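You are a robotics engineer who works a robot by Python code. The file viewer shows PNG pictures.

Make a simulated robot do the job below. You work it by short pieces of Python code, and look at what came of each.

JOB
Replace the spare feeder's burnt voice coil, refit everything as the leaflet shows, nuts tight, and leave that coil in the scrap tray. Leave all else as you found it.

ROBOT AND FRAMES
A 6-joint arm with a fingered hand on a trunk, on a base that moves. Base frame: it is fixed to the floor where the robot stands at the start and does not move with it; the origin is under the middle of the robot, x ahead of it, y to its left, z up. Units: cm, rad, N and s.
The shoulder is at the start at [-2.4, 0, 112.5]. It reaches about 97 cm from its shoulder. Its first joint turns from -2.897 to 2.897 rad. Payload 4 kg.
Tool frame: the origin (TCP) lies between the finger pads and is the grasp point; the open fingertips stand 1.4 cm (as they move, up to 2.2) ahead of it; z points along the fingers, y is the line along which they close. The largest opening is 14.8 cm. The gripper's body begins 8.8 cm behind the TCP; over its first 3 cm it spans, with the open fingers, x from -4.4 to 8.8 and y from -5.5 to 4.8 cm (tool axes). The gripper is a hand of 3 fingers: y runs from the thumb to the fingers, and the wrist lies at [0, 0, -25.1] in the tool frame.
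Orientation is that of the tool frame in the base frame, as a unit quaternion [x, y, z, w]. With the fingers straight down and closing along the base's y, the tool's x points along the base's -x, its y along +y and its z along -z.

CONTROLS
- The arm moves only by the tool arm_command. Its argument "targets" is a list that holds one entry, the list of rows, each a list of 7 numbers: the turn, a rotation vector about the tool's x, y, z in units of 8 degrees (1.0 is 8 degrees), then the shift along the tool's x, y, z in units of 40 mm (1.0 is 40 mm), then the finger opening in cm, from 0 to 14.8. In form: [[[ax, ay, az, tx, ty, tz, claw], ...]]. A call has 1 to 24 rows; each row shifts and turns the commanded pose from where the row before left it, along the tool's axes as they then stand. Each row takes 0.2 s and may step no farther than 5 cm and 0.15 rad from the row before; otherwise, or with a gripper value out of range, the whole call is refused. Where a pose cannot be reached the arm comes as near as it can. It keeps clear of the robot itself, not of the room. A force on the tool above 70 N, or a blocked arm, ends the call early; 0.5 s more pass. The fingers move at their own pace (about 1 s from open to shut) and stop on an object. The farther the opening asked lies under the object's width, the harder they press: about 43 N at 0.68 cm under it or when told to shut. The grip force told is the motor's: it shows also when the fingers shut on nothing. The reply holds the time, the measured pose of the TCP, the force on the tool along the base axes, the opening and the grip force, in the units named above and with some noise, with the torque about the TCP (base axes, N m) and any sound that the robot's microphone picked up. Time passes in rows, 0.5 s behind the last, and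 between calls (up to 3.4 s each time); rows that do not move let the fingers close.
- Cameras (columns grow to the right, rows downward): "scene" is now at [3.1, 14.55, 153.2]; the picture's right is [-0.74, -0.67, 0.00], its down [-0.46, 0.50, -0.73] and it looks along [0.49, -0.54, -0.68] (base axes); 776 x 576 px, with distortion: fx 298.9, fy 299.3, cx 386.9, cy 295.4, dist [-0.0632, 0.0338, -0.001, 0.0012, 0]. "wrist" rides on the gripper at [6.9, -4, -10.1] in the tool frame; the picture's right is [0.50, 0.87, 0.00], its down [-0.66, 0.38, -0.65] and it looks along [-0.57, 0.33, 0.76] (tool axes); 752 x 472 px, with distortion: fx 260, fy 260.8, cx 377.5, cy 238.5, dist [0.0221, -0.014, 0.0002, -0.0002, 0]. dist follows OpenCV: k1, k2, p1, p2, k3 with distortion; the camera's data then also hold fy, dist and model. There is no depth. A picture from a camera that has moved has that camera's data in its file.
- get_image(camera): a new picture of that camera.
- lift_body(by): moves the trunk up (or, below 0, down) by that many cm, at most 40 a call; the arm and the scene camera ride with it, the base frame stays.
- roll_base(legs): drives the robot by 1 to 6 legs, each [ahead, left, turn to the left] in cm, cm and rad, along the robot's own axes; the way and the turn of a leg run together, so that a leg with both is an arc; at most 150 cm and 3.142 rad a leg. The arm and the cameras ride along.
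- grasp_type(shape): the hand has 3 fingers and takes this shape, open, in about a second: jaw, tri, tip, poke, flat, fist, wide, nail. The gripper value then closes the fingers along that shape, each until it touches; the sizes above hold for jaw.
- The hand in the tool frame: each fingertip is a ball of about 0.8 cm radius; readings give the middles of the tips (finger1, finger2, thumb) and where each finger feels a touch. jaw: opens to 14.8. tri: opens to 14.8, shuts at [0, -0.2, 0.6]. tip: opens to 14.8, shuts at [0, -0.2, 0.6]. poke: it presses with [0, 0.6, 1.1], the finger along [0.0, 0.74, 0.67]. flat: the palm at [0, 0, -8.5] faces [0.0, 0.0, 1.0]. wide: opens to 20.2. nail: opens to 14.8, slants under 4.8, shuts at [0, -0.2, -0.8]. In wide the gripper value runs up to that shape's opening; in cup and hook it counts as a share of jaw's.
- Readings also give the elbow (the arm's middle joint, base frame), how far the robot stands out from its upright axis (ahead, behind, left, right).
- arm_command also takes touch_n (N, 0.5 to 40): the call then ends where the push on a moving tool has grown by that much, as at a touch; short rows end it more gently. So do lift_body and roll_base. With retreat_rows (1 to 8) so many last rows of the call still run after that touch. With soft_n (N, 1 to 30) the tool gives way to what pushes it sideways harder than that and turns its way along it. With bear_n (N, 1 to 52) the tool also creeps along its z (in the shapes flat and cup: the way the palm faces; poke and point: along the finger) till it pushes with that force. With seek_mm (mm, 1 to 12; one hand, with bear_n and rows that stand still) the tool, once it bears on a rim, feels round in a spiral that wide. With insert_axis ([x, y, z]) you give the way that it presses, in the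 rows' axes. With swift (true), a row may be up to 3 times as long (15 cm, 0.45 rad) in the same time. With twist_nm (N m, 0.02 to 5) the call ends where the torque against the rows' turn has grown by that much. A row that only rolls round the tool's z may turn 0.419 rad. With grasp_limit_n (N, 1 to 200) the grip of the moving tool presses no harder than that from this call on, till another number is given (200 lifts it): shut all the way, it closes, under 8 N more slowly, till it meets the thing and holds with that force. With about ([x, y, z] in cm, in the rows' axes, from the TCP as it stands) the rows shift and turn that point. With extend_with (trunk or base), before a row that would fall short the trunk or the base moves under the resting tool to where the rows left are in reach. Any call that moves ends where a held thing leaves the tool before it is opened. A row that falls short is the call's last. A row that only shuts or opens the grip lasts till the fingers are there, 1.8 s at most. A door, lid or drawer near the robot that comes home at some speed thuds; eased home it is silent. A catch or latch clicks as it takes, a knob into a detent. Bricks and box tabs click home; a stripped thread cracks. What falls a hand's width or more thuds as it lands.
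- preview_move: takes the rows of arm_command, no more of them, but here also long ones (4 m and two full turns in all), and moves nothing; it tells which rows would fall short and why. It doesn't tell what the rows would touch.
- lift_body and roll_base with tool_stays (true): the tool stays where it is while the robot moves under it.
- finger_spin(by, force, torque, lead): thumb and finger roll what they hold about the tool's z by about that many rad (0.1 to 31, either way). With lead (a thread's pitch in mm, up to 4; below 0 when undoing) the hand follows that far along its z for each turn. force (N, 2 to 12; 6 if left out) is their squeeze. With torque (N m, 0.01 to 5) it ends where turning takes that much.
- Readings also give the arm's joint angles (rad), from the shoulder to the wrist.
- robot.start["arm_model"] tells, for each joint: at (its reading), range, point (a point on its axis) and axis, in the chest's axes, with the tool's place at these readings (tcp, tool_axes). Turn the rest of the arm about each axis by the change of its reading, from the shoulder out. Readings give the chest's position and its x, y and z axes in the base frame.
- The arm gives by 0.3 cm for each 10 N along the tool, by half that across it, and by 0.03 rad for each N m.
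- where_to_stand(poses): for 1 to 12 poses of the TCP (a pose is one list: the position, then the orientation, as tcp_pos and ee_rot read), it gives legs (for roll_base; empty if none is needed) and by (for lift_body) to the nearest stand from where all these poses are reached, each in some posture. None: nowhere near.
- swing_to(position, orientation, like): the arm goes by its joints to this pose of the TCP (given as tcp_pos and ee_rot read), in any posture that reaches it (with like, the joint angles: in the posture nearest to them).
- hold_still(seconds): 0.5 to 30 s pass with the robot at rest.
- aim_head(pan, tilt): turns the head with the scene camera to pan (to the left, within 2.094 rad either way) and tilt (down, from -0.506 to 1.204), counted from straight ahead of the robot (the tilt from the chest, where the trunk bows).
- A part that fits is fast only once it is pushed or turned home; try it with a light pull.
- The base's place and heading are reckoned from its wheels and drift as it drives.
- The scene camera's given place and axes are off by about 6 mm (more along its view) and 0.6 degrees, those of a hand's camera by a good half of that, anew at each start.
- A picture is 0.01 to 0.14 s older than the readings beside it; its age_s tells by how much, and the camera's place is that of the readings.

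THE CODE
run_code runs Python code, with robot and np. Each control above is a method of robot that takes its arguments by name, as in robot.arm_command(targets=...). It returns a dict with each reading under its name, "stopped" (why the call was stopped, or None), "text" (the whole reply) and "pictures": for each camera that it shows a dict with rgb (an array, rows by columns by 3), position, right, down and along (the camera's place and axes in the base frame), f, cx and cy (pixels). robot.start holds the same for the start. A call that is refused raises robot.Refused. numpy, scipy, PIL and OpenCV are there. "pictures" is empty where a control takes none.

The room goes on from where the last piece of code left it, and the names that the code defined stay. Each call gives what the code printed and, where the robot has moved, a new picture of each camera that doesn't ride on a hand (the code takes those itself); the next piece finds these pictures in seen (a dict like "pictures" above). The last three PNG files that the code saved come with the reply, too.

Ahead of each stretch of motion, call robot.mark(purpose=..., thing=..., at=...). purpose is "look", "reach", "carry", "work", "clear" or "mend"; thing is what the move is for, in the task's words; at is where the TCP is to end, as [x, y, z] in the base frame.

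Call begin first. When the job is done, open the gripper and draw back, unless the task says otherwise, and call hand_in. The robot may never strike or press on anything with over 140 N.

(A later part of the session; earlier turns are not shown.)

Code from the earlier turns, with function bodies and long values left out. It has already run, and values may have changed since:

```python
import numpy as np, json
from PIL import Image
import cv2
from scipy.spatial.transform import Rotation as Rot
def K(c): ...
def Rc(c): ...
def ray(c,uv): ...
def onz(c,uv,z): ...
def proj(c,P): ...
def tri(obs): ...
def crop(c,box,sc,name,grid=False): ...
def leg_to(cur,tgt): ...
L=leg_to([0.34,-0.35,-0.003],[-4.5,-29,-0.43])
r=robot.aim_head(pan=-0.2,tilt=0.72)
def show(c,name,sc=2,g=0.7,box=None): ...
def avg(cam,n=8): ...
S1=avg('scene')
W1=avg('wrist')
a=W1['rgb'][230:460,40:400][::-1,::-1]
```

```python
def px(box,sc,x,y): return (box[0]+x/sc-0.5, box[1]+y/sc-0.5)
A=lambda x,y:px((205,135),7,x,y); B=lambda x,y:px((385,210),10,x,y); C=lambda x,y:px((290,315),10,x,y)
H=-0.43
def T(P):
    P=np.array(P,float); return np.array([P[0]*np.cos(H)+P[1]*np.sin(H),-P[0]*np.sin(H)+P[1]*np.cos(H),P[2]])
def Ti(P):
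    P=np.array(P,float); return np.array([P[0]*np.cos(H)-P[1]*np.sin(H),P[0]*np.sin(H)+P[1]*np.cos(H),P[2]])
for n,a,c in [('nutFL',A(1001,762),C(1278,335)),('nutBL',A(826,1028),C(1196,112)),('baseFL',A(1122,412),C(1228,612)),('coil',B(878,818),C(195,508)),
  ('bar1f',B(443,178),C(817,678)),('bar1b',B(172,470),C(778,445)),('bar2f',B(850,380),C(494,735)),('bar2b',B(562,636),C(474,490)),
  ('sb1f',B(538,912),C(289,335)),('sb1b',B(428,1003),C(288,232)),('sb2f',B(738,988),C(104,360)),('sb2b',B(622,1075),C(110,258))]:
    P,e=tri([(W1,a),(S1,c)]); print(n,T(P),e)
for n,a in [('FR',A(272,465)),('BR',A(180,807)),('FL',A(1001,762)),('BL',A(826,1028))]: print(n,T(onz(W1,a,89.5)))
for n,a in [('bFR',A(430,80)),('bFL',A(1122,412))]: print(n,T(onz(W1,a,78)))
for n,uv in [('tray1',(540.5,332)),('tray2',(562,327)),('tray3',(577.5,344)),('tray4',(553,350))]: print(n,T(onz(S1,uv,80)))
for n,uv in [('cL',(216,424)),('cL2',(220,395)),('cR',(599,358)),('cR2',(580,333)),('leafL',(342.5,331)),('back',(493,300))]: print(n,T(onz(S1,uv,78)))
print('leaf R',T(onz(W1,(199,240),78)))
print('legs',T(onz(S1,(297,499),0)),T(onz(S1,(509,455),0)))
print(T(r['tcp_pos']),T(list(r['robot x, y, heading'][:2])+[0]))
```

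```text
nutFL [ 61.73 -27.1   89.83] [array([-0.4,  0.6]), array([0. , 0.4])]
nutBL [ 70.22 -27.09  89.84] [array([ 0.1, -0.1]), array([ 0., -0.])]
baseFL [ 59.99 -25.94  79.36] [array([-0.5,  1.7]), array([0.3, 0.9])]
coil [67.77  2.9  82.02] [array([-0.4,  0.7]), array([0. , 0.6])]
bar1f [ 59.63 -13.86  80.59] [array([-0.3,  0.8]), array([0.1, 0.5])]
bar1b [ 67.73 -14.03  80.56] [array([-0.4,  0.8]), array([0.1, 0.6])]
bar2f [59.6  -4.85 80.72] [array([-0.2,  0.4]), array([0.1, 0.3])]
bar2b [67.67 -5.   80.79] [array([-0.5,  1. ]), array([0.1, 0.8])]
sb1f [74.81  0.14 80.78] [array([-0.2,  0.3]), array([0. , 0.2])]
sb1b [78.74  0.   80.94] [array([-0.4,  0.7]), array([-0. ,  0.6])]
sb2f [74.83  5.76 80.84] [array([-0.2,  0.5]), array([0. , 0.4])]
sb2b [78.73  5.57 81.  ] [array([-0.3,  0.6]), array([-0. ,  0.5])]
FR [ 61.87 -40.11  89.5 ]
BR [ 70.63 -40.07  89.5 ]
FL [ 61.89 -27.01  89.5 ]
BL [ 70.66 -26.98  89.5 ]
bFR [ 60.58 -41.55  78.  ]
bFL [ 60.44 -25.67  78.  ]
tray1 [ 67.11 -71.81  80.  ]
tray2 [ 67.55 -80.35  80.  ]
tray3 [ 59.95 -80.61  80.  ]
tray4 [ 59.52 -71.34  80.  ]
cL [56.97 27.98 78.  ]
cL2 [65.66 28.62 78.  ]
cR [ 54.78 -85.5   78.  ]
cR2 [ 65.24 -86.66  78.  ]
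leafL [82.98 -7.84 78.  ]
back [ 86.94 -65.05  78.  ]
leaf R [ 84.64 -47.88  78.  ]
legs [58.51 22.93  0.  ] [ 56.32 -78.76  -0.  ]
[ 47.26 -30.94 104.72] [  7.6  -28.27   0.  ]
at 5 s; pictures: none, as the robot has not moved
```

```python
cur=r['robot x, y, heading']; tg=Ti([22,-33,0])
L=leg_to(cur,[tg[0],tg[1],H]); print(L)
robot.mark(purpose='reach',thing='nuts of the spare feeder',at=list(Ti([61.7,-35.7,104.7])))
r=robot.roll_base(legs=[L]); print(r['text'])
r=robot.hold_still(seconds=0.5)
W2=avg('wrist'); S2=avg('scene')
print(T(r['tcp_pos']))
show(W2,'w.png',g=0.85)
show(S2,'a.png',sc=7,g=0.9,box=(320,235,520,400))
```

```text
[14.407226759375535, -4.7257161233681915, 0.0010000000000000009]
time_s: 6.4
tcp_pos: [41.25, -58.2, 104.75]
ee_rot: [0.215, 0.977, 0.0, 0.0]
ft_force: [-0.2, -0.1, -0.2]
moment: [0.02, 0.02, 0.0]
finger_gap: 14.78
grasp_force: 0.0
shape: jaw
fingertips: [[7.16, 4.16, 0.61], [-7.11, 4.15, 0.61], [0.02, -8.15, 0.63]]
joint angles: [0.075, 0.108, 0.0, 1.99, 0.012, 0.911, -1.651]
elbow: [15.29, -43.49, 147.71]
trunk travel left (down, up): [-27.5, 4.2]
robot x, y, heading: [6.21, -38.8, -0.433]
stands out: [48.0, 27.8, 34.9, 26.0]
chest position: [1.52, -36.72, 112.89]
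chest axes: [[0.8993, -0.4168, -0.1327], [0.4205, 0.9073, 0.0002], [0.1203, -0.056, 0.9912]]
head pan, tilt: [-0.201, 0.719]
[ 61.75 -35.7  104.76]
at 7 s; pictures: scene, w.png, a.png
```

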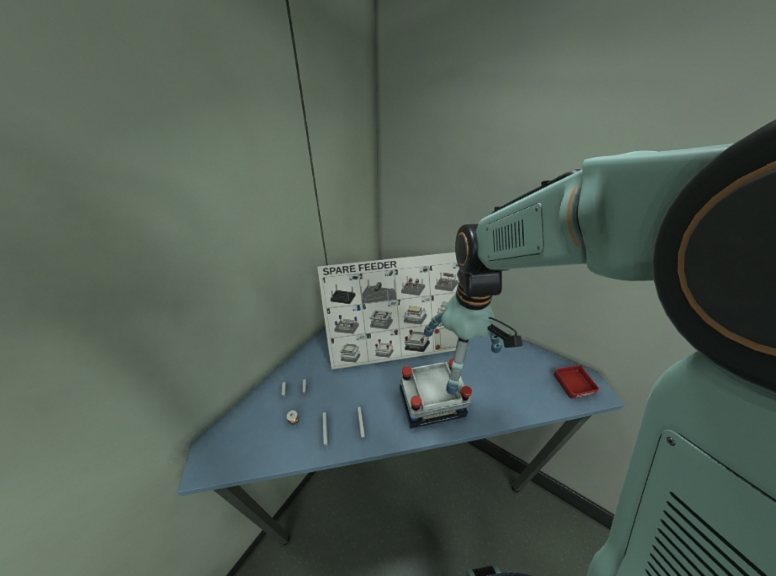

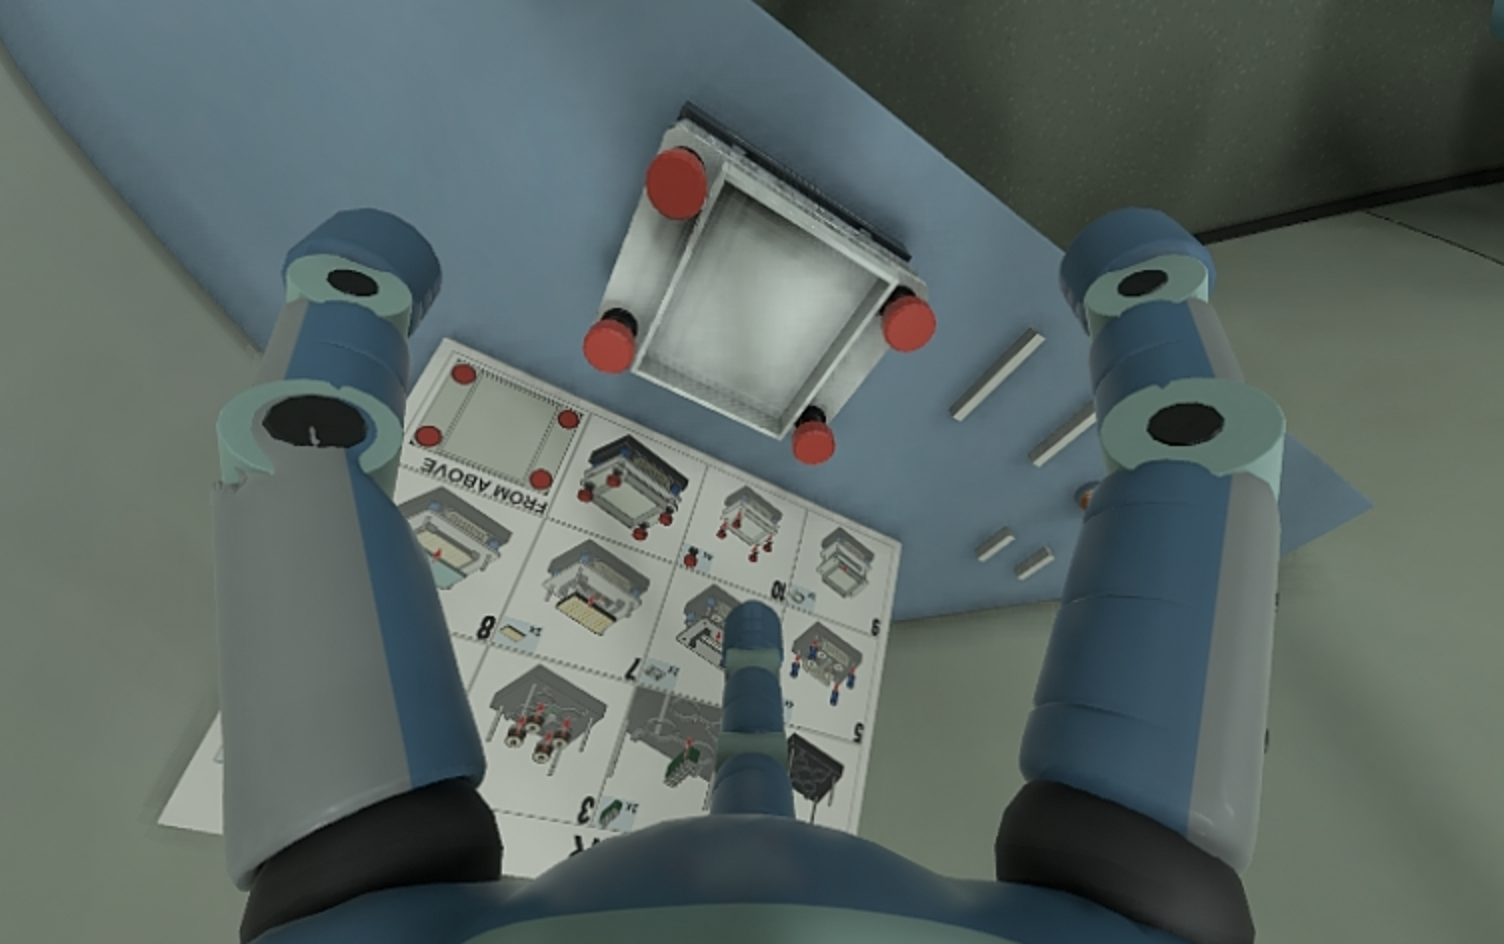

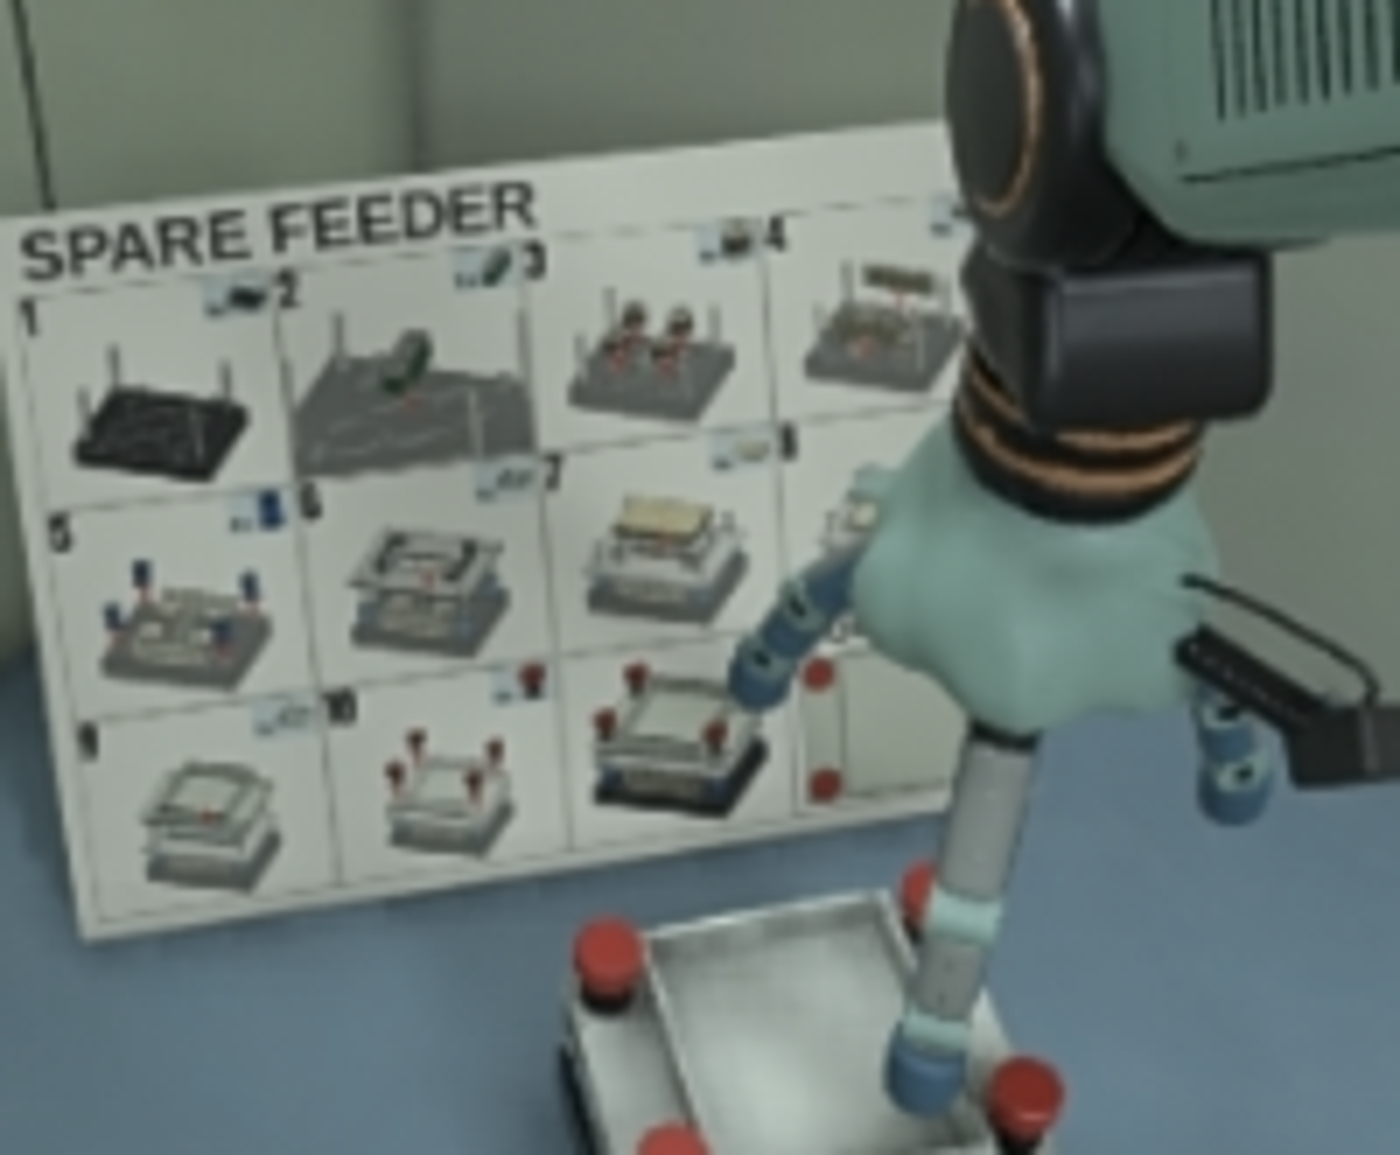

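```python
def showr(c,name,box,sc,g=0.9):
    a=c['rgb'][box[1]:box[3],box[0]:box[2]][::-1,::-1]
    Image.fromarray((np.clip(a/255,0,1)**g*255).astype(np.uint8)).resize((int(a.shape[1]*sc),int(a.shape[0]*sc)),Image.LANCZOS).save(name)
showr(W2,'a.png',(190,160,460,425),5.5)
show(W2,'b.png',sc=7,g=0.9,box=(280,40,480,240))
show(S2,'c.png',sc=12,g=0.8,box=(390,350,485,435))
```

```text
at 7 s; pictures: a.png, b.png, c.png
```

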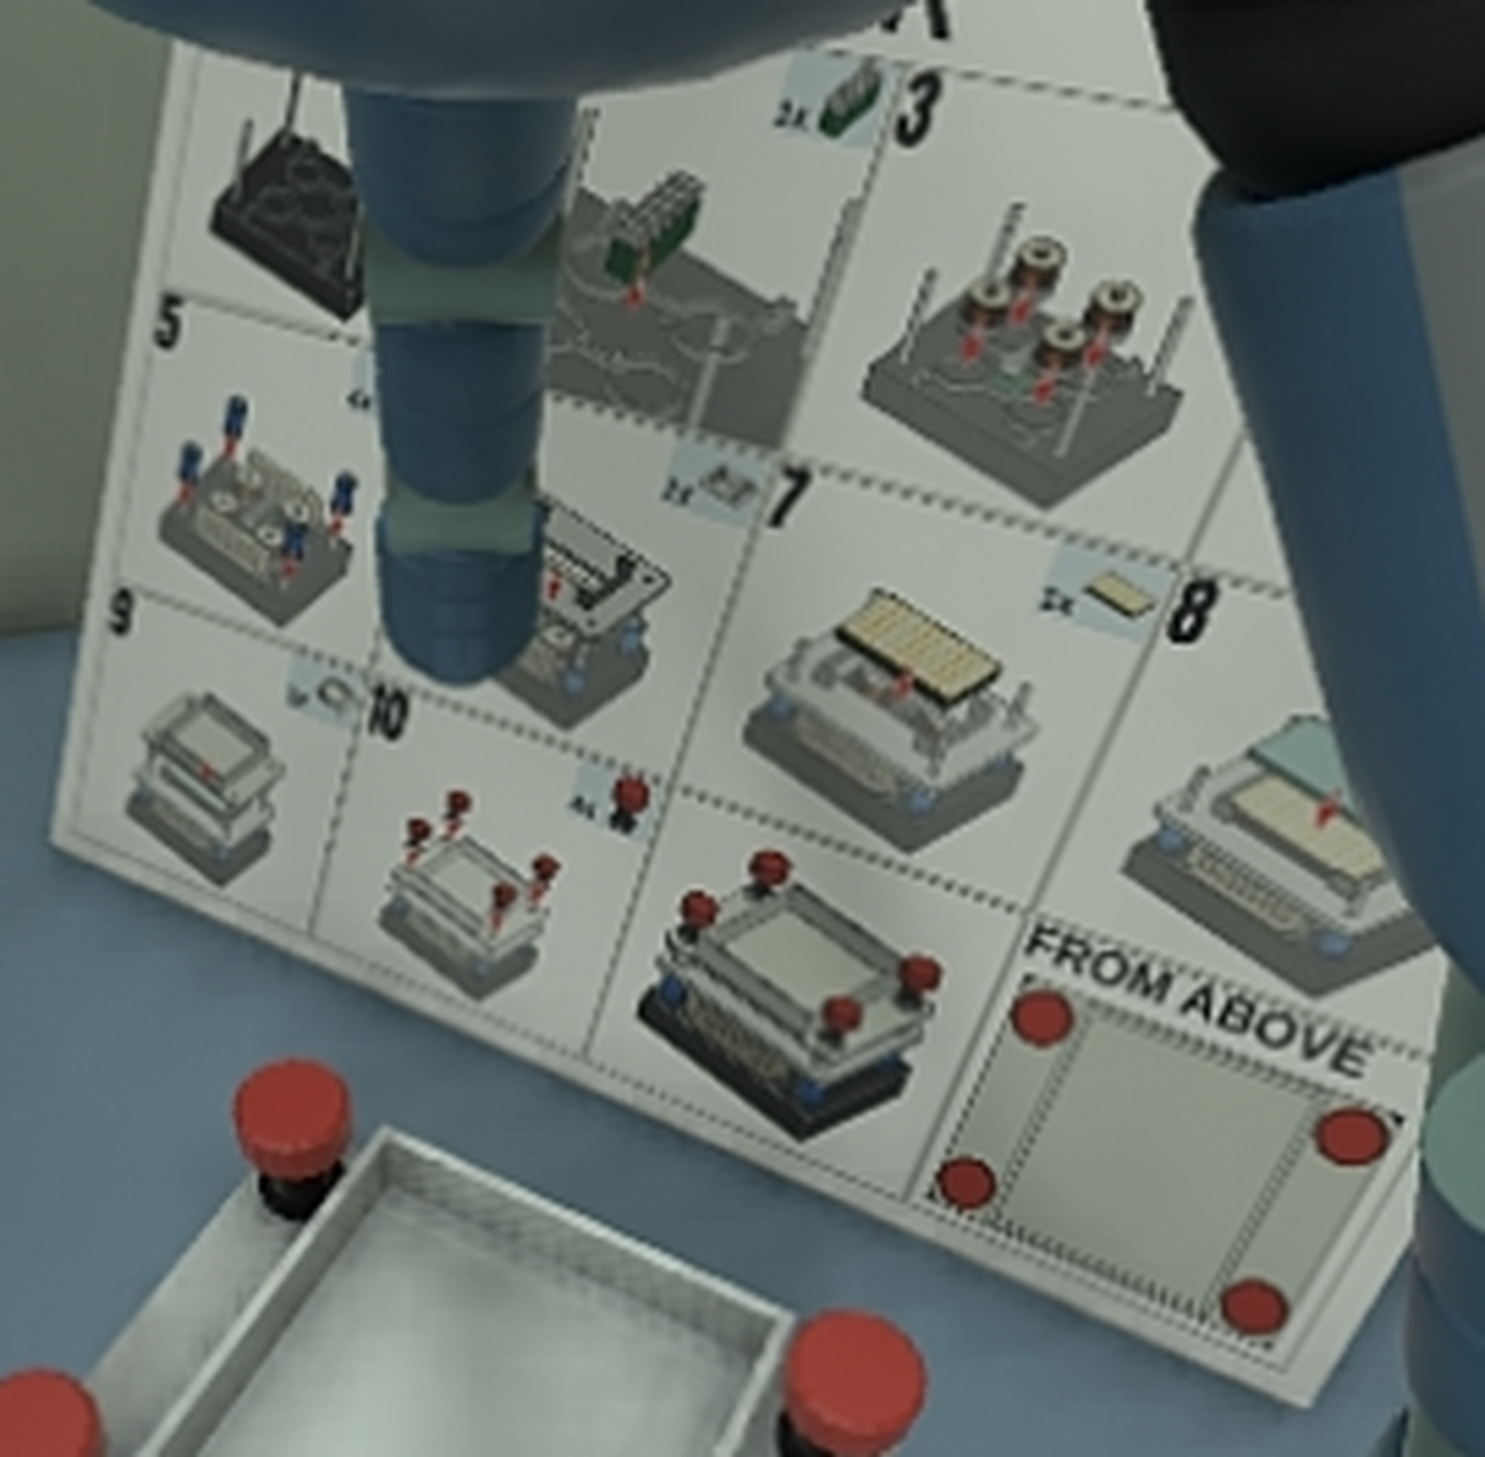

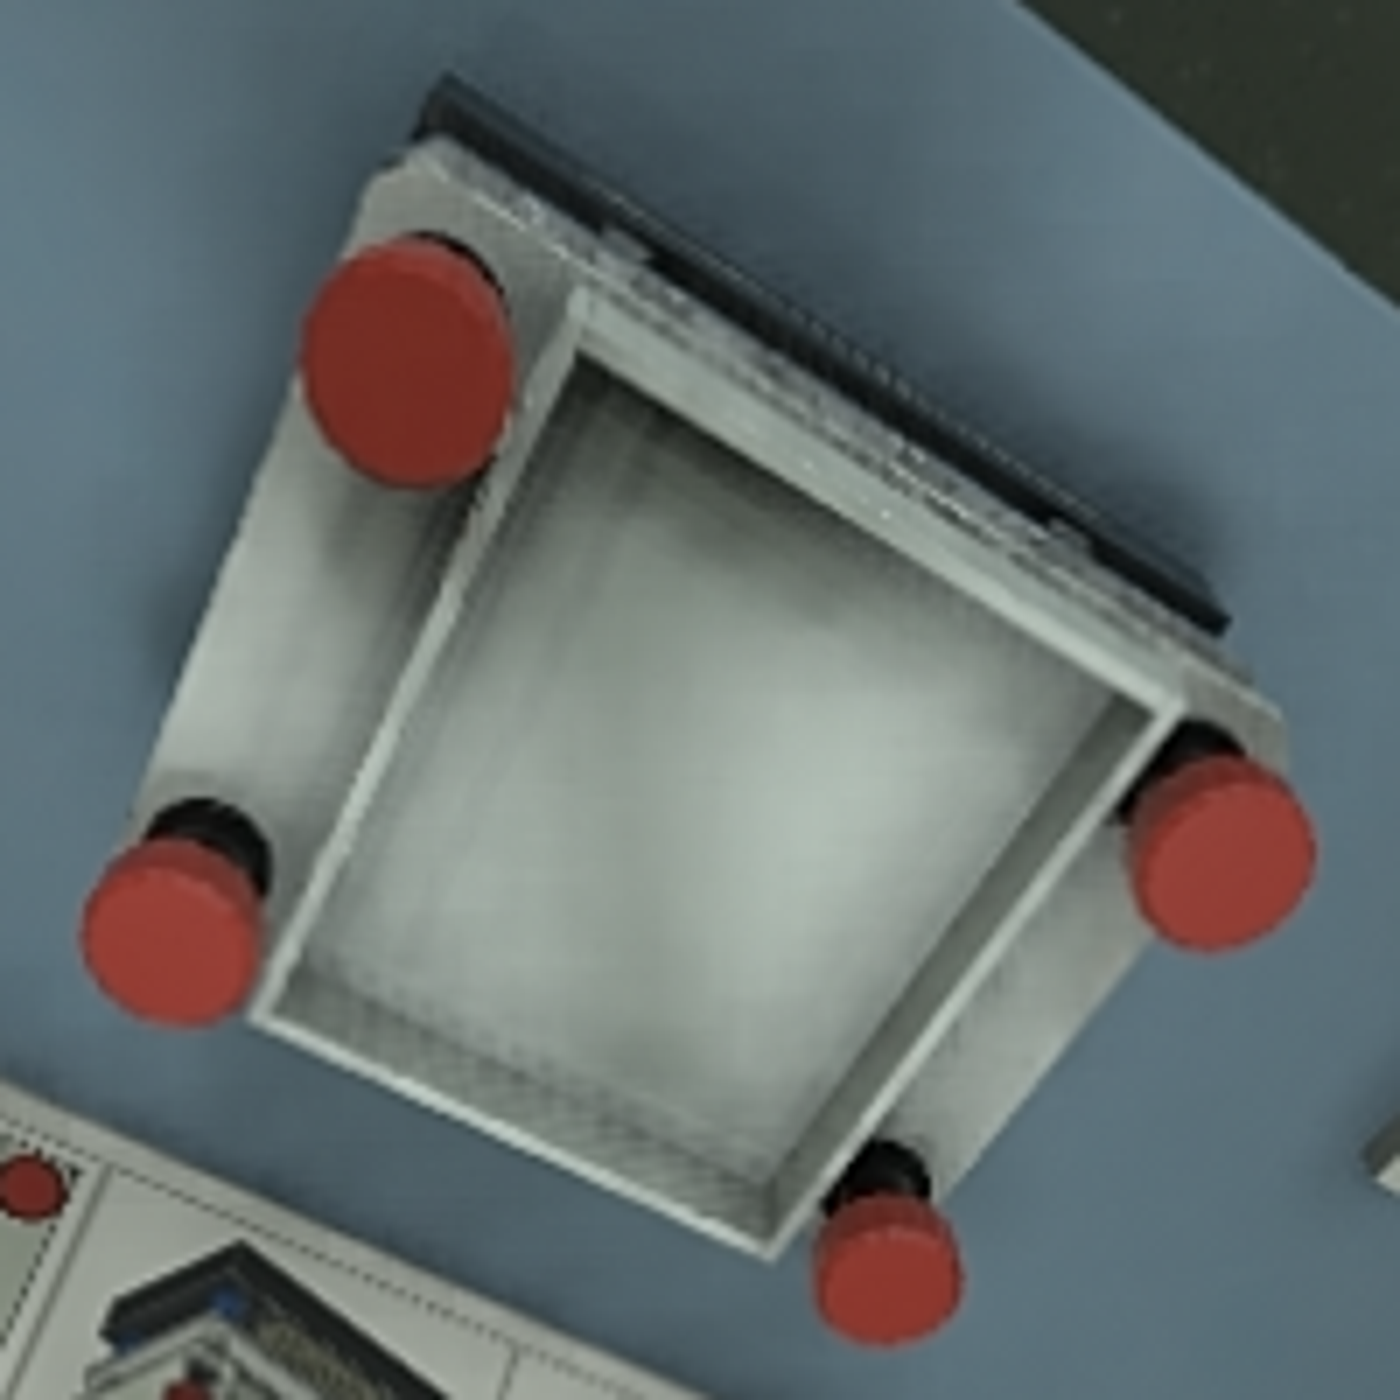

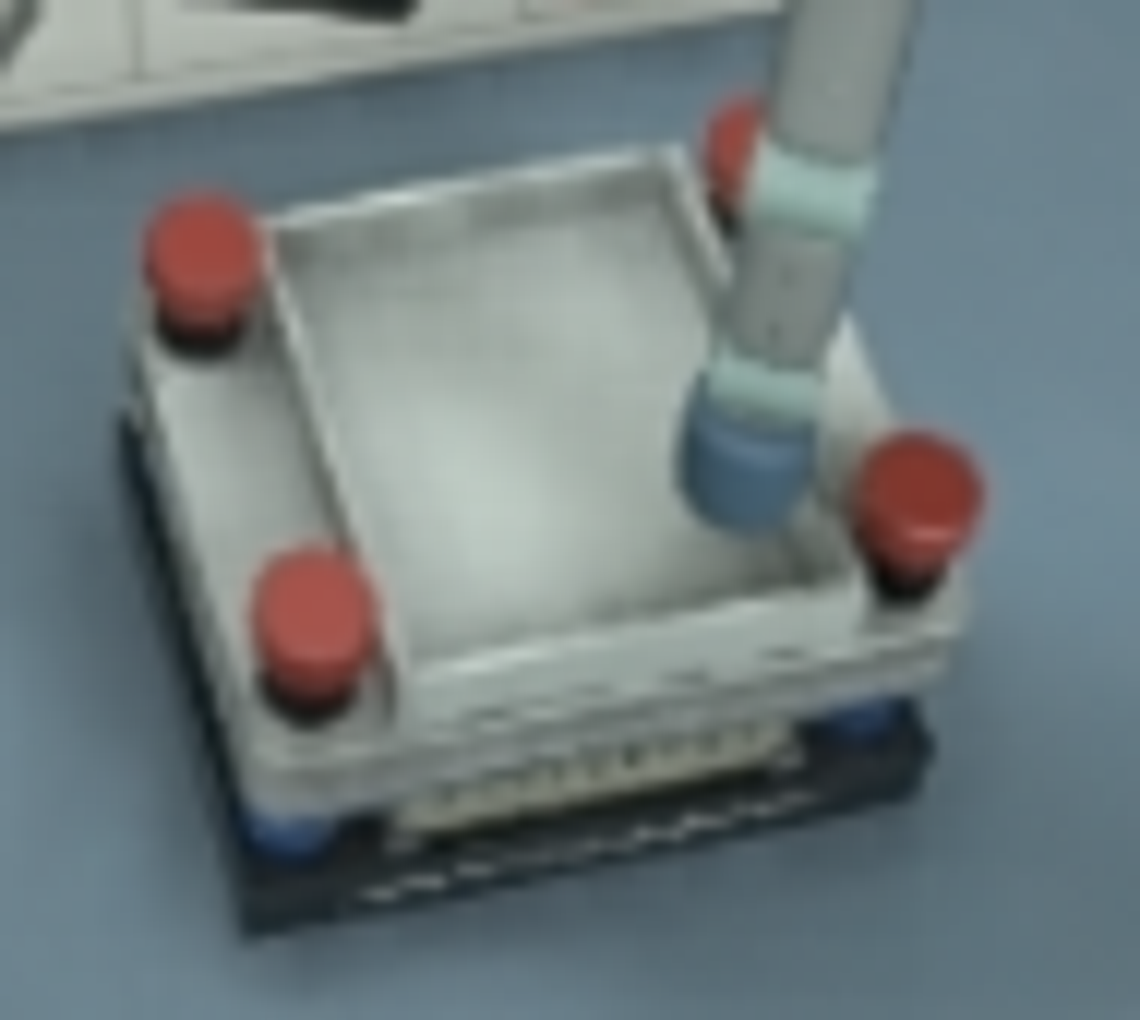

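```python
from scipy.optimize import least_squares
from scipy import ndimage as ndi
cs=[robot.get_image(camera='wrist')['pictures']['wrist'] for i in range(4)]
for c in cs: print(np.round(c['position'],3),np.round(c['along'],4),c['age_s'],c['rgb'].std())
print(np.abs(cs[0]['rgb'].astype(float)-cs[1]['rgb']).mean())
print(r['tcp_pos'],r['ee_rot'])
A2=lambda x,y:px((280,40),7,x,y); C2=lambda x,y:px((390,350),12,x,y)
for n,a1,a2,s2 in [('nutFR',A(272,465),A2(398,375),C2(919,485)),('nutBR',A(180,807),A2(168,945),None),('nutFL',A(1001,762),A2(1224,865),C2(314,604)),('nutBL',A(826,1028),A2(887,1288),C2(203,245)),
   ('wFR',A(415,405),A2(572,338),C2(858,580)),('wFL',A(963,633),A2(1182,712),C2(398,680)),('wBL',A(748,997),A2(770,1262),C2(262,222)),('wBR',A(272,838),A2(247,1020),C2(682,143)),
   ('wFRb',A(452,340),A2(578,280),None),
   ('baseFR',A(430,80),A2(450,70),C2(920,795)),('baseFL',A(1122,412),A2(1232,620),C2(243,940))]:
    P,e=tri([(W1,a1),(W2,a2)]); print(n,T(P),e, None if s2 is None else (np.array(s2)-proj(S2,P)[0]))
```

```text
[ 33.26 -58.98 114.77] [ 0.65  0.06 -0.76] 0.028 34.72805777921954
[ 33.26 -58.98 114.77] [ 0.65  0.06 -0.76] 0.028 34.72694026465156
[ 33.26 -58.98 114.77] [ 0.65  0.06 -0.76] 0.028 32.25585456886778
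[ 33.26 -58.98 114.77] [ 0.65  0.06 -0.76] 0.028 34.292160970203426
0.8010869320230797
[41.25, -58.19, 104.76] [0.215, 0.977, 0.0, 0.0]
nutFR [ 60.92 -40.05  90.56] [array([-1.3, -1. ]), array([1.4, 1.6])] [-2.94 -1.14]
nutBR [ 69.3  -39.99  90.55] [array([-1. , -0.7]), array([1.1, 1.1])] None
nutFL [ 60.76 -27.54  90.68] [array([-0.9, -1.1]), array([1. , 1.5])] [-2.57 -1.82]
nutBL [ 69.4  -27.41  90.44] [array([-0.6, -0.8]), array([0.7, 1. ])] [-1.55 -1.21]
wFR [ 59.78 -38.47  89.22] [array([-0.4, -0.4]), array([0.5, 0.6])] [-2.64 -1.73]
wFL [ 59.64 -28.91  89.19] [array([-0.4, -0.6]), array([0.5, 0.7])] [-2.17 -2.01]
wBL [ 70.64 -28.89  89.28] [array([-0.7, -0.9]), array([0.8, 1.1])] [-0.79 -0.74]
wBR [ 70.52 -38.52  89.51] [array([-0.9, -0.7]), array([1., 1.])] [-1.74 -0.69]
wFRb [ 59.52 -38.55  87.49] [array([-1. , -0.8]), array([1. , 1.3])] None
baseFR [ 59.27 -41.25  80.31] [array([-0.8, -0.7]), array([0.8, 1. ])] [-2.33 -1.41]
baseFL [ 59.39 -25.9   80.25] [array([1.3, 1.9]), array([-1.5, -2.4])] [-0.62 -1.35]
at 7 s; pictures: none, as the robot has not moved
```

```python
RH=Rot.from_euler('z',H).as_matrix(); R0=np.diag([-1.,1,-1])
def Rt(yaw): return Rot.from_euler('z',yaw).as_matrix()@R0     # tool in table frame
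ST={'r':r,'claw':14.8}
def pose(r=None):
    r=r or ST['r']; return RH.T@np.array(r['tcp_pos']), RH.T@Rot.from_quat(r['ee_rot']).as_matrix()
def yaw_of(R): return np.arctan2(-R[1,0],-R[0,0])
def rep(r,tips=False):
    ST['r']=r; p,R=pose(r)
    print('t=%.1f'%r['time_s'],'p',p,'yaw %.3f'%yaw_of(R),'tilt',np.round(R[:2,2],3).tolist(),'F',RH.T@np.array(r['ft_force']),'M',RH.T@np.array(r['moment']),'gap',r['finger_gap'],'gf',r['grasp_force'],'| stop:',r['stopped'])
    known={'time_s','tcp_pos','ee_rot','ft_force','moment','finger_gap','grasp_force','shape','fingertips','joint angles','elbow','trunk travel left (down, up)','robot x, y, heading','stands out','chest position','chest axes','head pan, tilt'}
    for l in r['text'].split('\n'):
        k=l.split(':')[0]
        if k not in known or (tips and k in('fingertips',)): print('    ',l)
    return r
def mark(purpose,thing,at): robot.mark(purpose=purpose,thing=thing,at=[float(x) for x in Ti(at)])
def rows_from(p0,Rs0,P,Rs,Cl):
    rows=[];p=p0;R=Rs0
    for q,Q,c in zip(P,Rs,Cl):
        a=Rot.from_matrix(R.T@Q).as_rotvec()/np.radians(8); t=R.T@(q-p)/4
        rows.append([*map(float,a),*map(float,t),float(c)]); p=q;R=Q
    return rows
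def plan(pts,R1=None,claw=None,v=14,rad=3,n=None,rot_span=(0,1),claw_span=(0,1),start=None):
    p0,Ra=start or pose(); R1=Ra if R1 is None else (Rt(R1) if np.isscalar(R1) else R1)
    W=[p0]+[np.array(x,float) for x in pts]; path=[W[0]]
    for i in range(1,len(W)-1):
        a,b,c=W[i-1],W[i],W[i+1]; la,lc=np.linalg.norm(a-b),np.linalg.norm(c-b)
        d=min(rad,la*(0.5 if i>1 else 0.9),lc*(0.5 if i<len(W)-2 else 0.9))
        s,e=b+(a-b)/la*d,b+(c-b)/lc*d
        for u in np.linspace(0,1,12): path.append((1-u)**2*s+2*u*(1-u)*b+u*u*e)
    path.append(W[-1]); path=np.array(path)
    S=np.r_[0,np.cumsum(np.linalg.norm(np.diff(path,axis=0),axis=1))]; Lg=S[-1]
    rv=Rot.from_matrix(Ra.T@R1).as_rotvec(); ang=np.linalg.norm(rv)
    if n is None: n=int(np.ceil(max(2,Lg/(v*0.2)+1,ang/(rot_span[1]-rot_span[0])/0.095+1)))
    u=np.arange(1,n+1)/n; ra=min(0.5,max(0.25,2/n))
    s=np.where(u<ra,u*u/(2*ra),np.where(u>1-ra,(1-ra)-(1-u)**2/(2*ra),u-ra/2))/(1-ra)
    P=np.array([np.interp(s*Lg,S,path[:,k]) for k in range(3)]).T if Lg>1e-6 else np.repeat([p0],n,0)
    f=lambda sp:np.clip((s-sp[0])/(sp[1]-sp[0]),0,1)
    Rs=[Ra@Rot.from_rotvec(rv*x).as_matrix() for x in f(rot_span)]
    c0=ST['claw']; c1=c0 if claw is None else claw
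    return rows_from(p0,Ra,P,Rs,c0+(c1-c0)*f(claw_span))
def run(rows,tips=False,**kw):
    for i in range(0,len(rows),24):
        r=robot.arm_command(targets=[rows[i:i+24]],**kw); ST['claw']=rows[min(i+23,len(rows)-1)][6]; rep(r,tips)
        if r['stopped']: break
    return r
def go(pts,R1=None,claw=None,v=14,rad=3,n=None,rot_span=(0,1),claw_span=(0,1),tips=False,start=None,**kw):
    return run(plan(pts,R1,claw,v,rad,n,rot_span,claw_span,start),tips,**kw)
VW={}
def toT(c):
    c=dict(c)
    for k in('position','right','down','along'): c[k]=RH.T@np.array(c[k])
    return c
def snap(name,n=4,cam='wrist'):
    c=toT(avg(cam,n)); c['r']=ST['r']; VW[name]=c; return c
VW['w2']=toT(W2); VW['w2']['r']=r; VW['s2']=toT(S2)
mark('reach','front right nut',[61.3,-40,94])
rep(robot.grasp_type(shape='tip'),True)
go([[61.3,-39.5,98.5]],0,claw=8,v=10,tips=True)
show(snap('w3'),'w.png',g=0.85)
```

```text
t=7.8 p [ 61.75 -35.7  104.76] yaw -0.003 tilt [0.0, 0.0] F [ 0.67 -0.02  0.5 ] M [-0.01 -0.03 -0.01] gap 14.78 gf 0.1 | stop: None
     fingertips: [[7.16, 4.16, 0.61], [-7.11, 4.15, 0.61], [0.02, -8.15, 0.63]]
t=9.3 p [ 61.29 -39.61  98.53] yaw -0.003 tilt [0.0, 0.0] F [-0.31  0.19 -0.1 ] M [0.02 0.03 0.01] gap 7.54 gf 0.0 | stop: None
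     fingertips: [[3.78, 2.22, 0.61], [-3.8, 2.23, 0.57], [0.05, -4.6, 0.68]]
     joints allow a turn about the tool's z of: [4.712, -1.222]
at 9 s; pictures: scene, w.png
```

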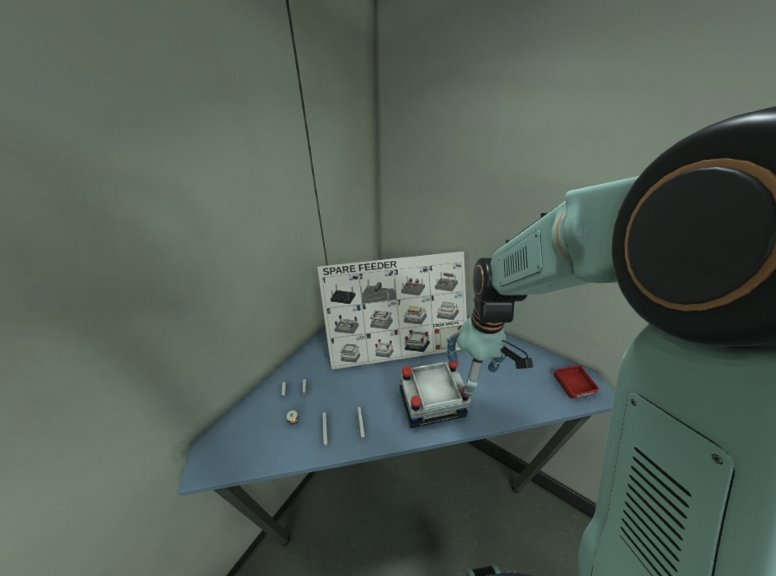

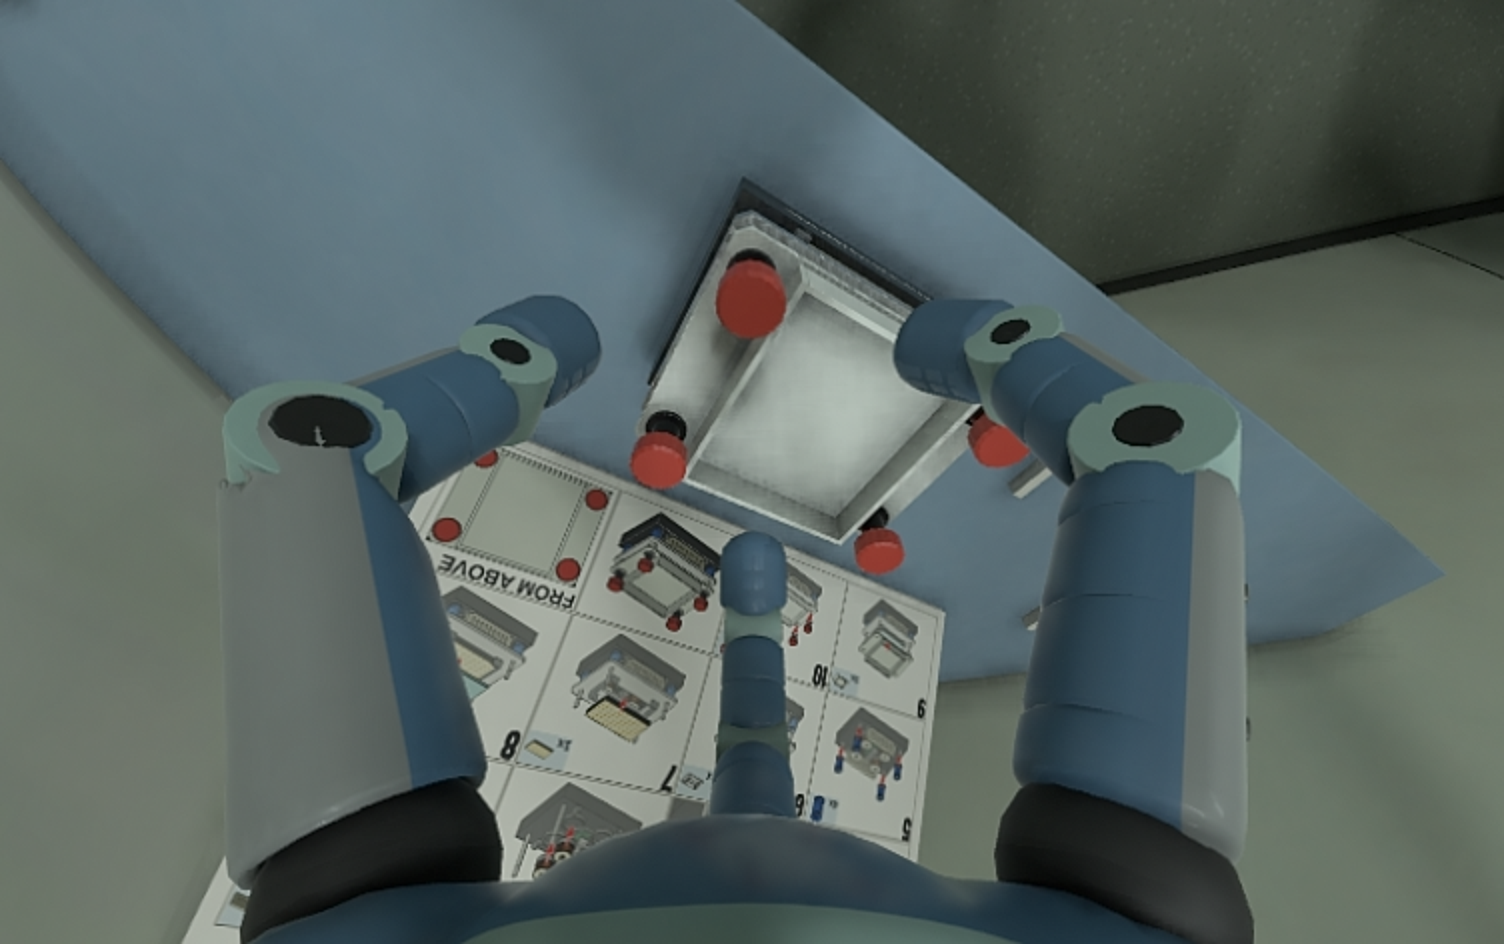

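```python
def redmap(c):
    a=c['rgb'].astype(float); return (a[...,0]-a[...,1])
def blob(c,uv,m=None,up=4,win=60,frac=0.5):
    m=redmap(c) if m is None else m
    x,y=int(round(uv[0])),int(round(uv[1])); x0,y0=max(0,x-win),max(0,y-win)
    sub=m[y0:y+win,x0:x+win]; ins=np.median(m[y-2:y+3,x-2:x+3])
    U=cv2.resize(sub,None,fx=up,fy=up,interpolation=cv2.INTER_CUBIC)
    lab,_=ndi.label(U>(ins*frac-8*(1-frac))); l=lab[int((y-y0+.5)*up),int((x-x0+.5)*up)]
    cn,_=cv2.findContours((lab==l).astype(np.uint8),cv2.RETR_EXTERNAL,cv2.CHAIN_APPROX_NONE)
    return (max(cn,key=len)[:,0]+0.5)/up-0.5+[x0,y0]
TH=np.linspace(0,2*np.pi,24,endpoint=False); DIR=np.c_[np.cos(TH),np.sin(TH)]
def circ(c,rad,n=72):
    t=np.linspace(0,2*np.pi,n,endpoint=False); return np.c_[c[0]+rad*np.cos(t),c[1]+rad*np.sin(t),np.full(n,c[2])]
def cylsup(c,P,rad,h): return (proj(c,np.r_[circ(P,rad),circ([P[0],P[1],P[2]-h],rad)])@DIR.T).max(0)
# hand-eye correction: d = (rotvec in cam axes, shift in cam axes)
def cor(c,d):
    c2=dict(c); R=Rc(c); U,_,Vt=np.linalg.svd(R); R=U@Vt
    R2=R@Rot.from_rotvec(d[:3]).as_matrix(); c2['position']=np.array(c['position'])+R@d[3:6]
    c2['right'],c2['down'],c2['along']=R2.T; return c2
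NUT={'FR':[61.3,-40,90.2],'BR':[69.8,-40,90.2],'FL':[61.3,-27.2,90.2],'BL':[69.8,-27.2,90.2]}
SIL=[]
def addsil(v,ks):
    for k in ks:
        cn=blob(VW[v],proj(VW[v],NUT[k])[0]); SIL.append((v,k,(cn@DIR.T).max(0)))
addsil('w2',NUT); addsil('w3',['FR','BR','BL'])
def fit(show_=True):
    ks=list(NUT)
    def f(x):
        out=[]
        for v,k,s in SIL:
            i=ks.index(k); out.append(cylsup(VW[v],[x[2*i],x[2*i+1],x[8]],x[9],x[10])-s)
        return np.concatenate(out)
    x=least_squares(f,np.r_[np.ravel([NUT[k][:2] for k in ks]),90.2,1.2,0.9]); print(x.x,np.sqrt(np.mean(x.fun**2)))
    return x.x
x=fit()
A3=lambda x,y:px((310,80),7,x,y)
show(VW['w3'],'a.png',sc=7,g=0.9,box=(310,80,520,290))
```

```text
[ 60.64 -40.07  68.91 -40.04  60.62 -27.85  68.87 -27.85  91.14   1.17
   0.87] 0.5078984815324112
at 9 s; pictures: a.png
```

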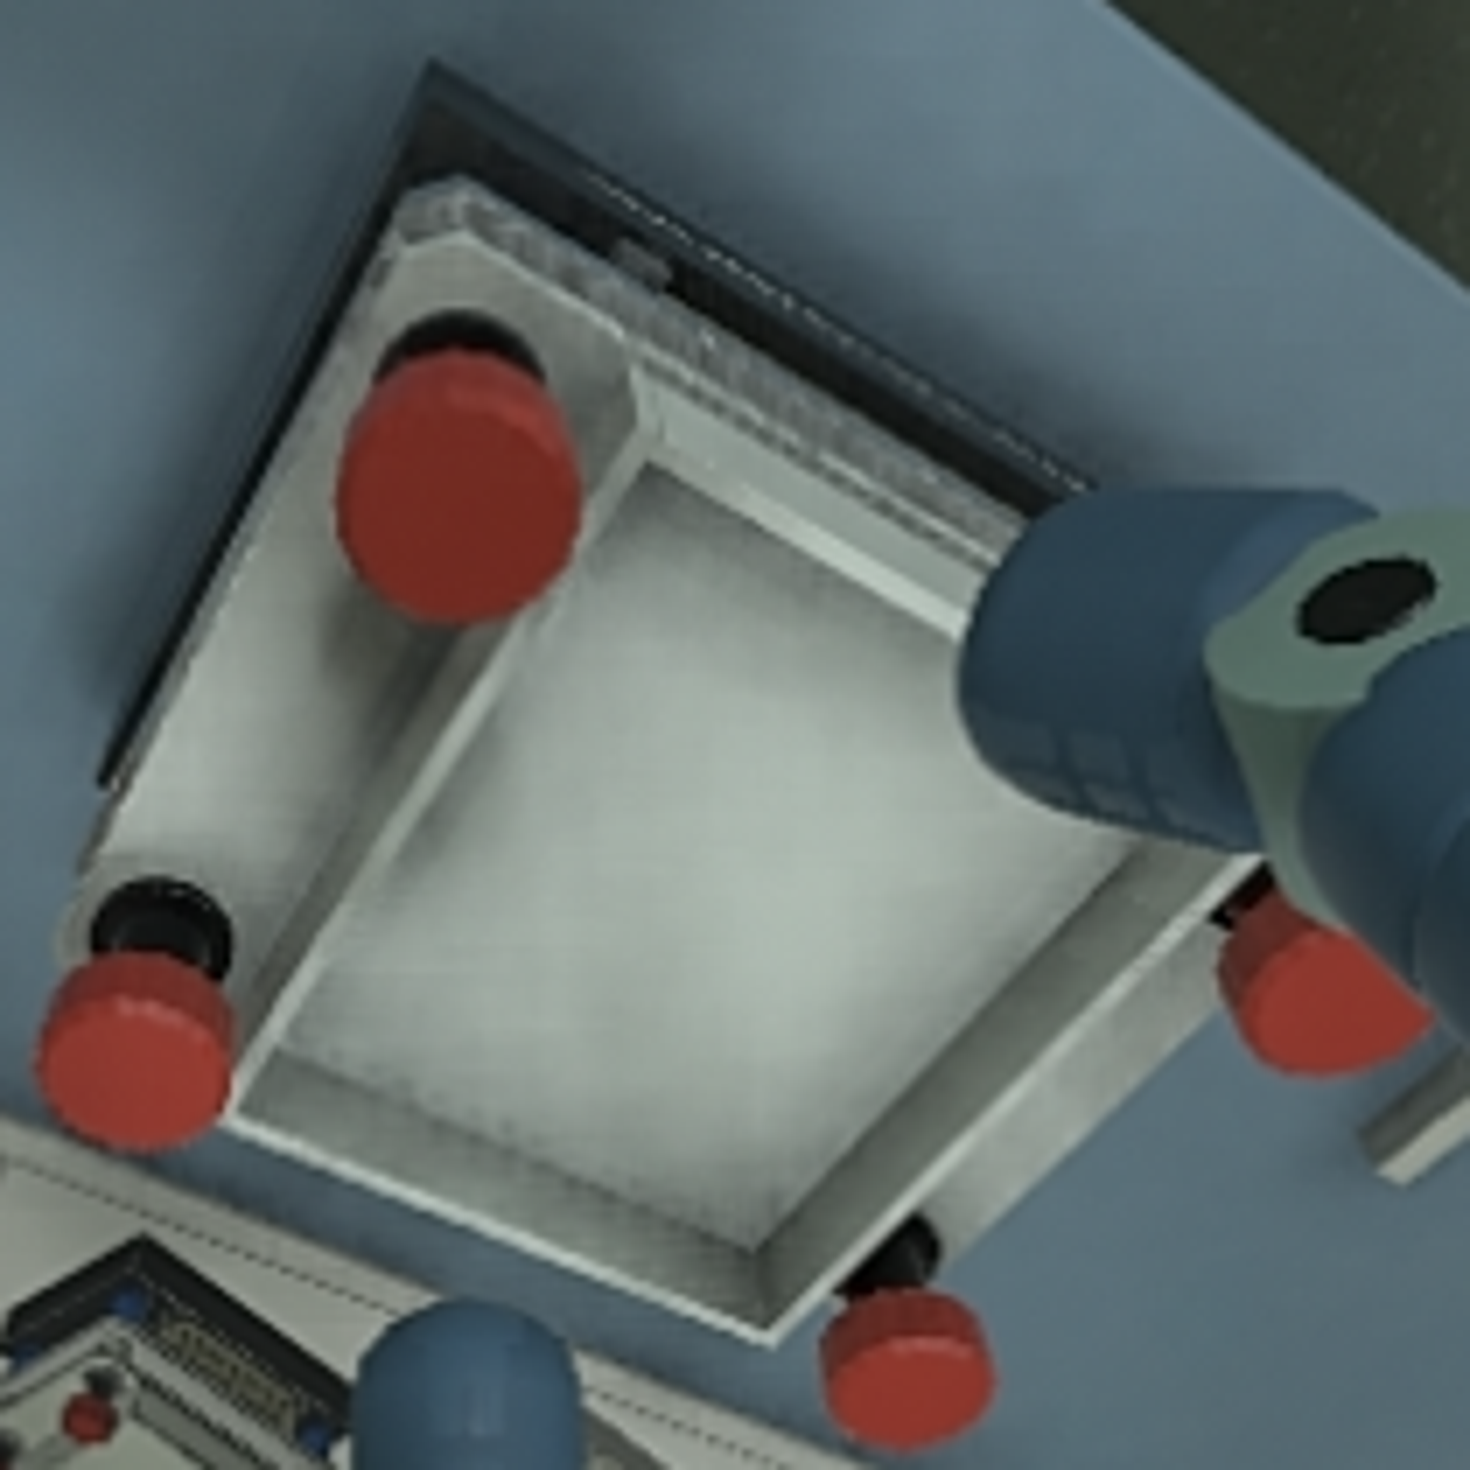

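```python
for i,k in enumerate(NUT): NUT[k]=[x[2*i],x[2*i+1],x[8]]
go([[60.8,-40.05,93.4]],0,claw=4.6,v=8,tips=True)
show(snap('w4'),'w.png',g=0.85)
addsil('w4',['FR']); x=fit()
```

```text
t=10.7 p [ 60.86 -40.06  93.29] yaw 0.005 tilt [-0.002, -0.0] F [0.18 0.08 0.1 ] M [ 0.   -0.01 -0.02] gap 3.88 gf 0.1 | stop: None
     fingertips: [[1.26, 0.79, -0.03], [-1.35, 0.79, -0.01], [0.01, -1.99, 0.21]]
     joints allow a turn about the tool's z of: [4.712, -1.222]
[ 60.65 -40.05  69.03 -40.03  60.67 -27.76  68.99 -27.74  91.01   1.17
   0.95] 0.6528710328013482
at 11 s; pictures: scene, w.png
```

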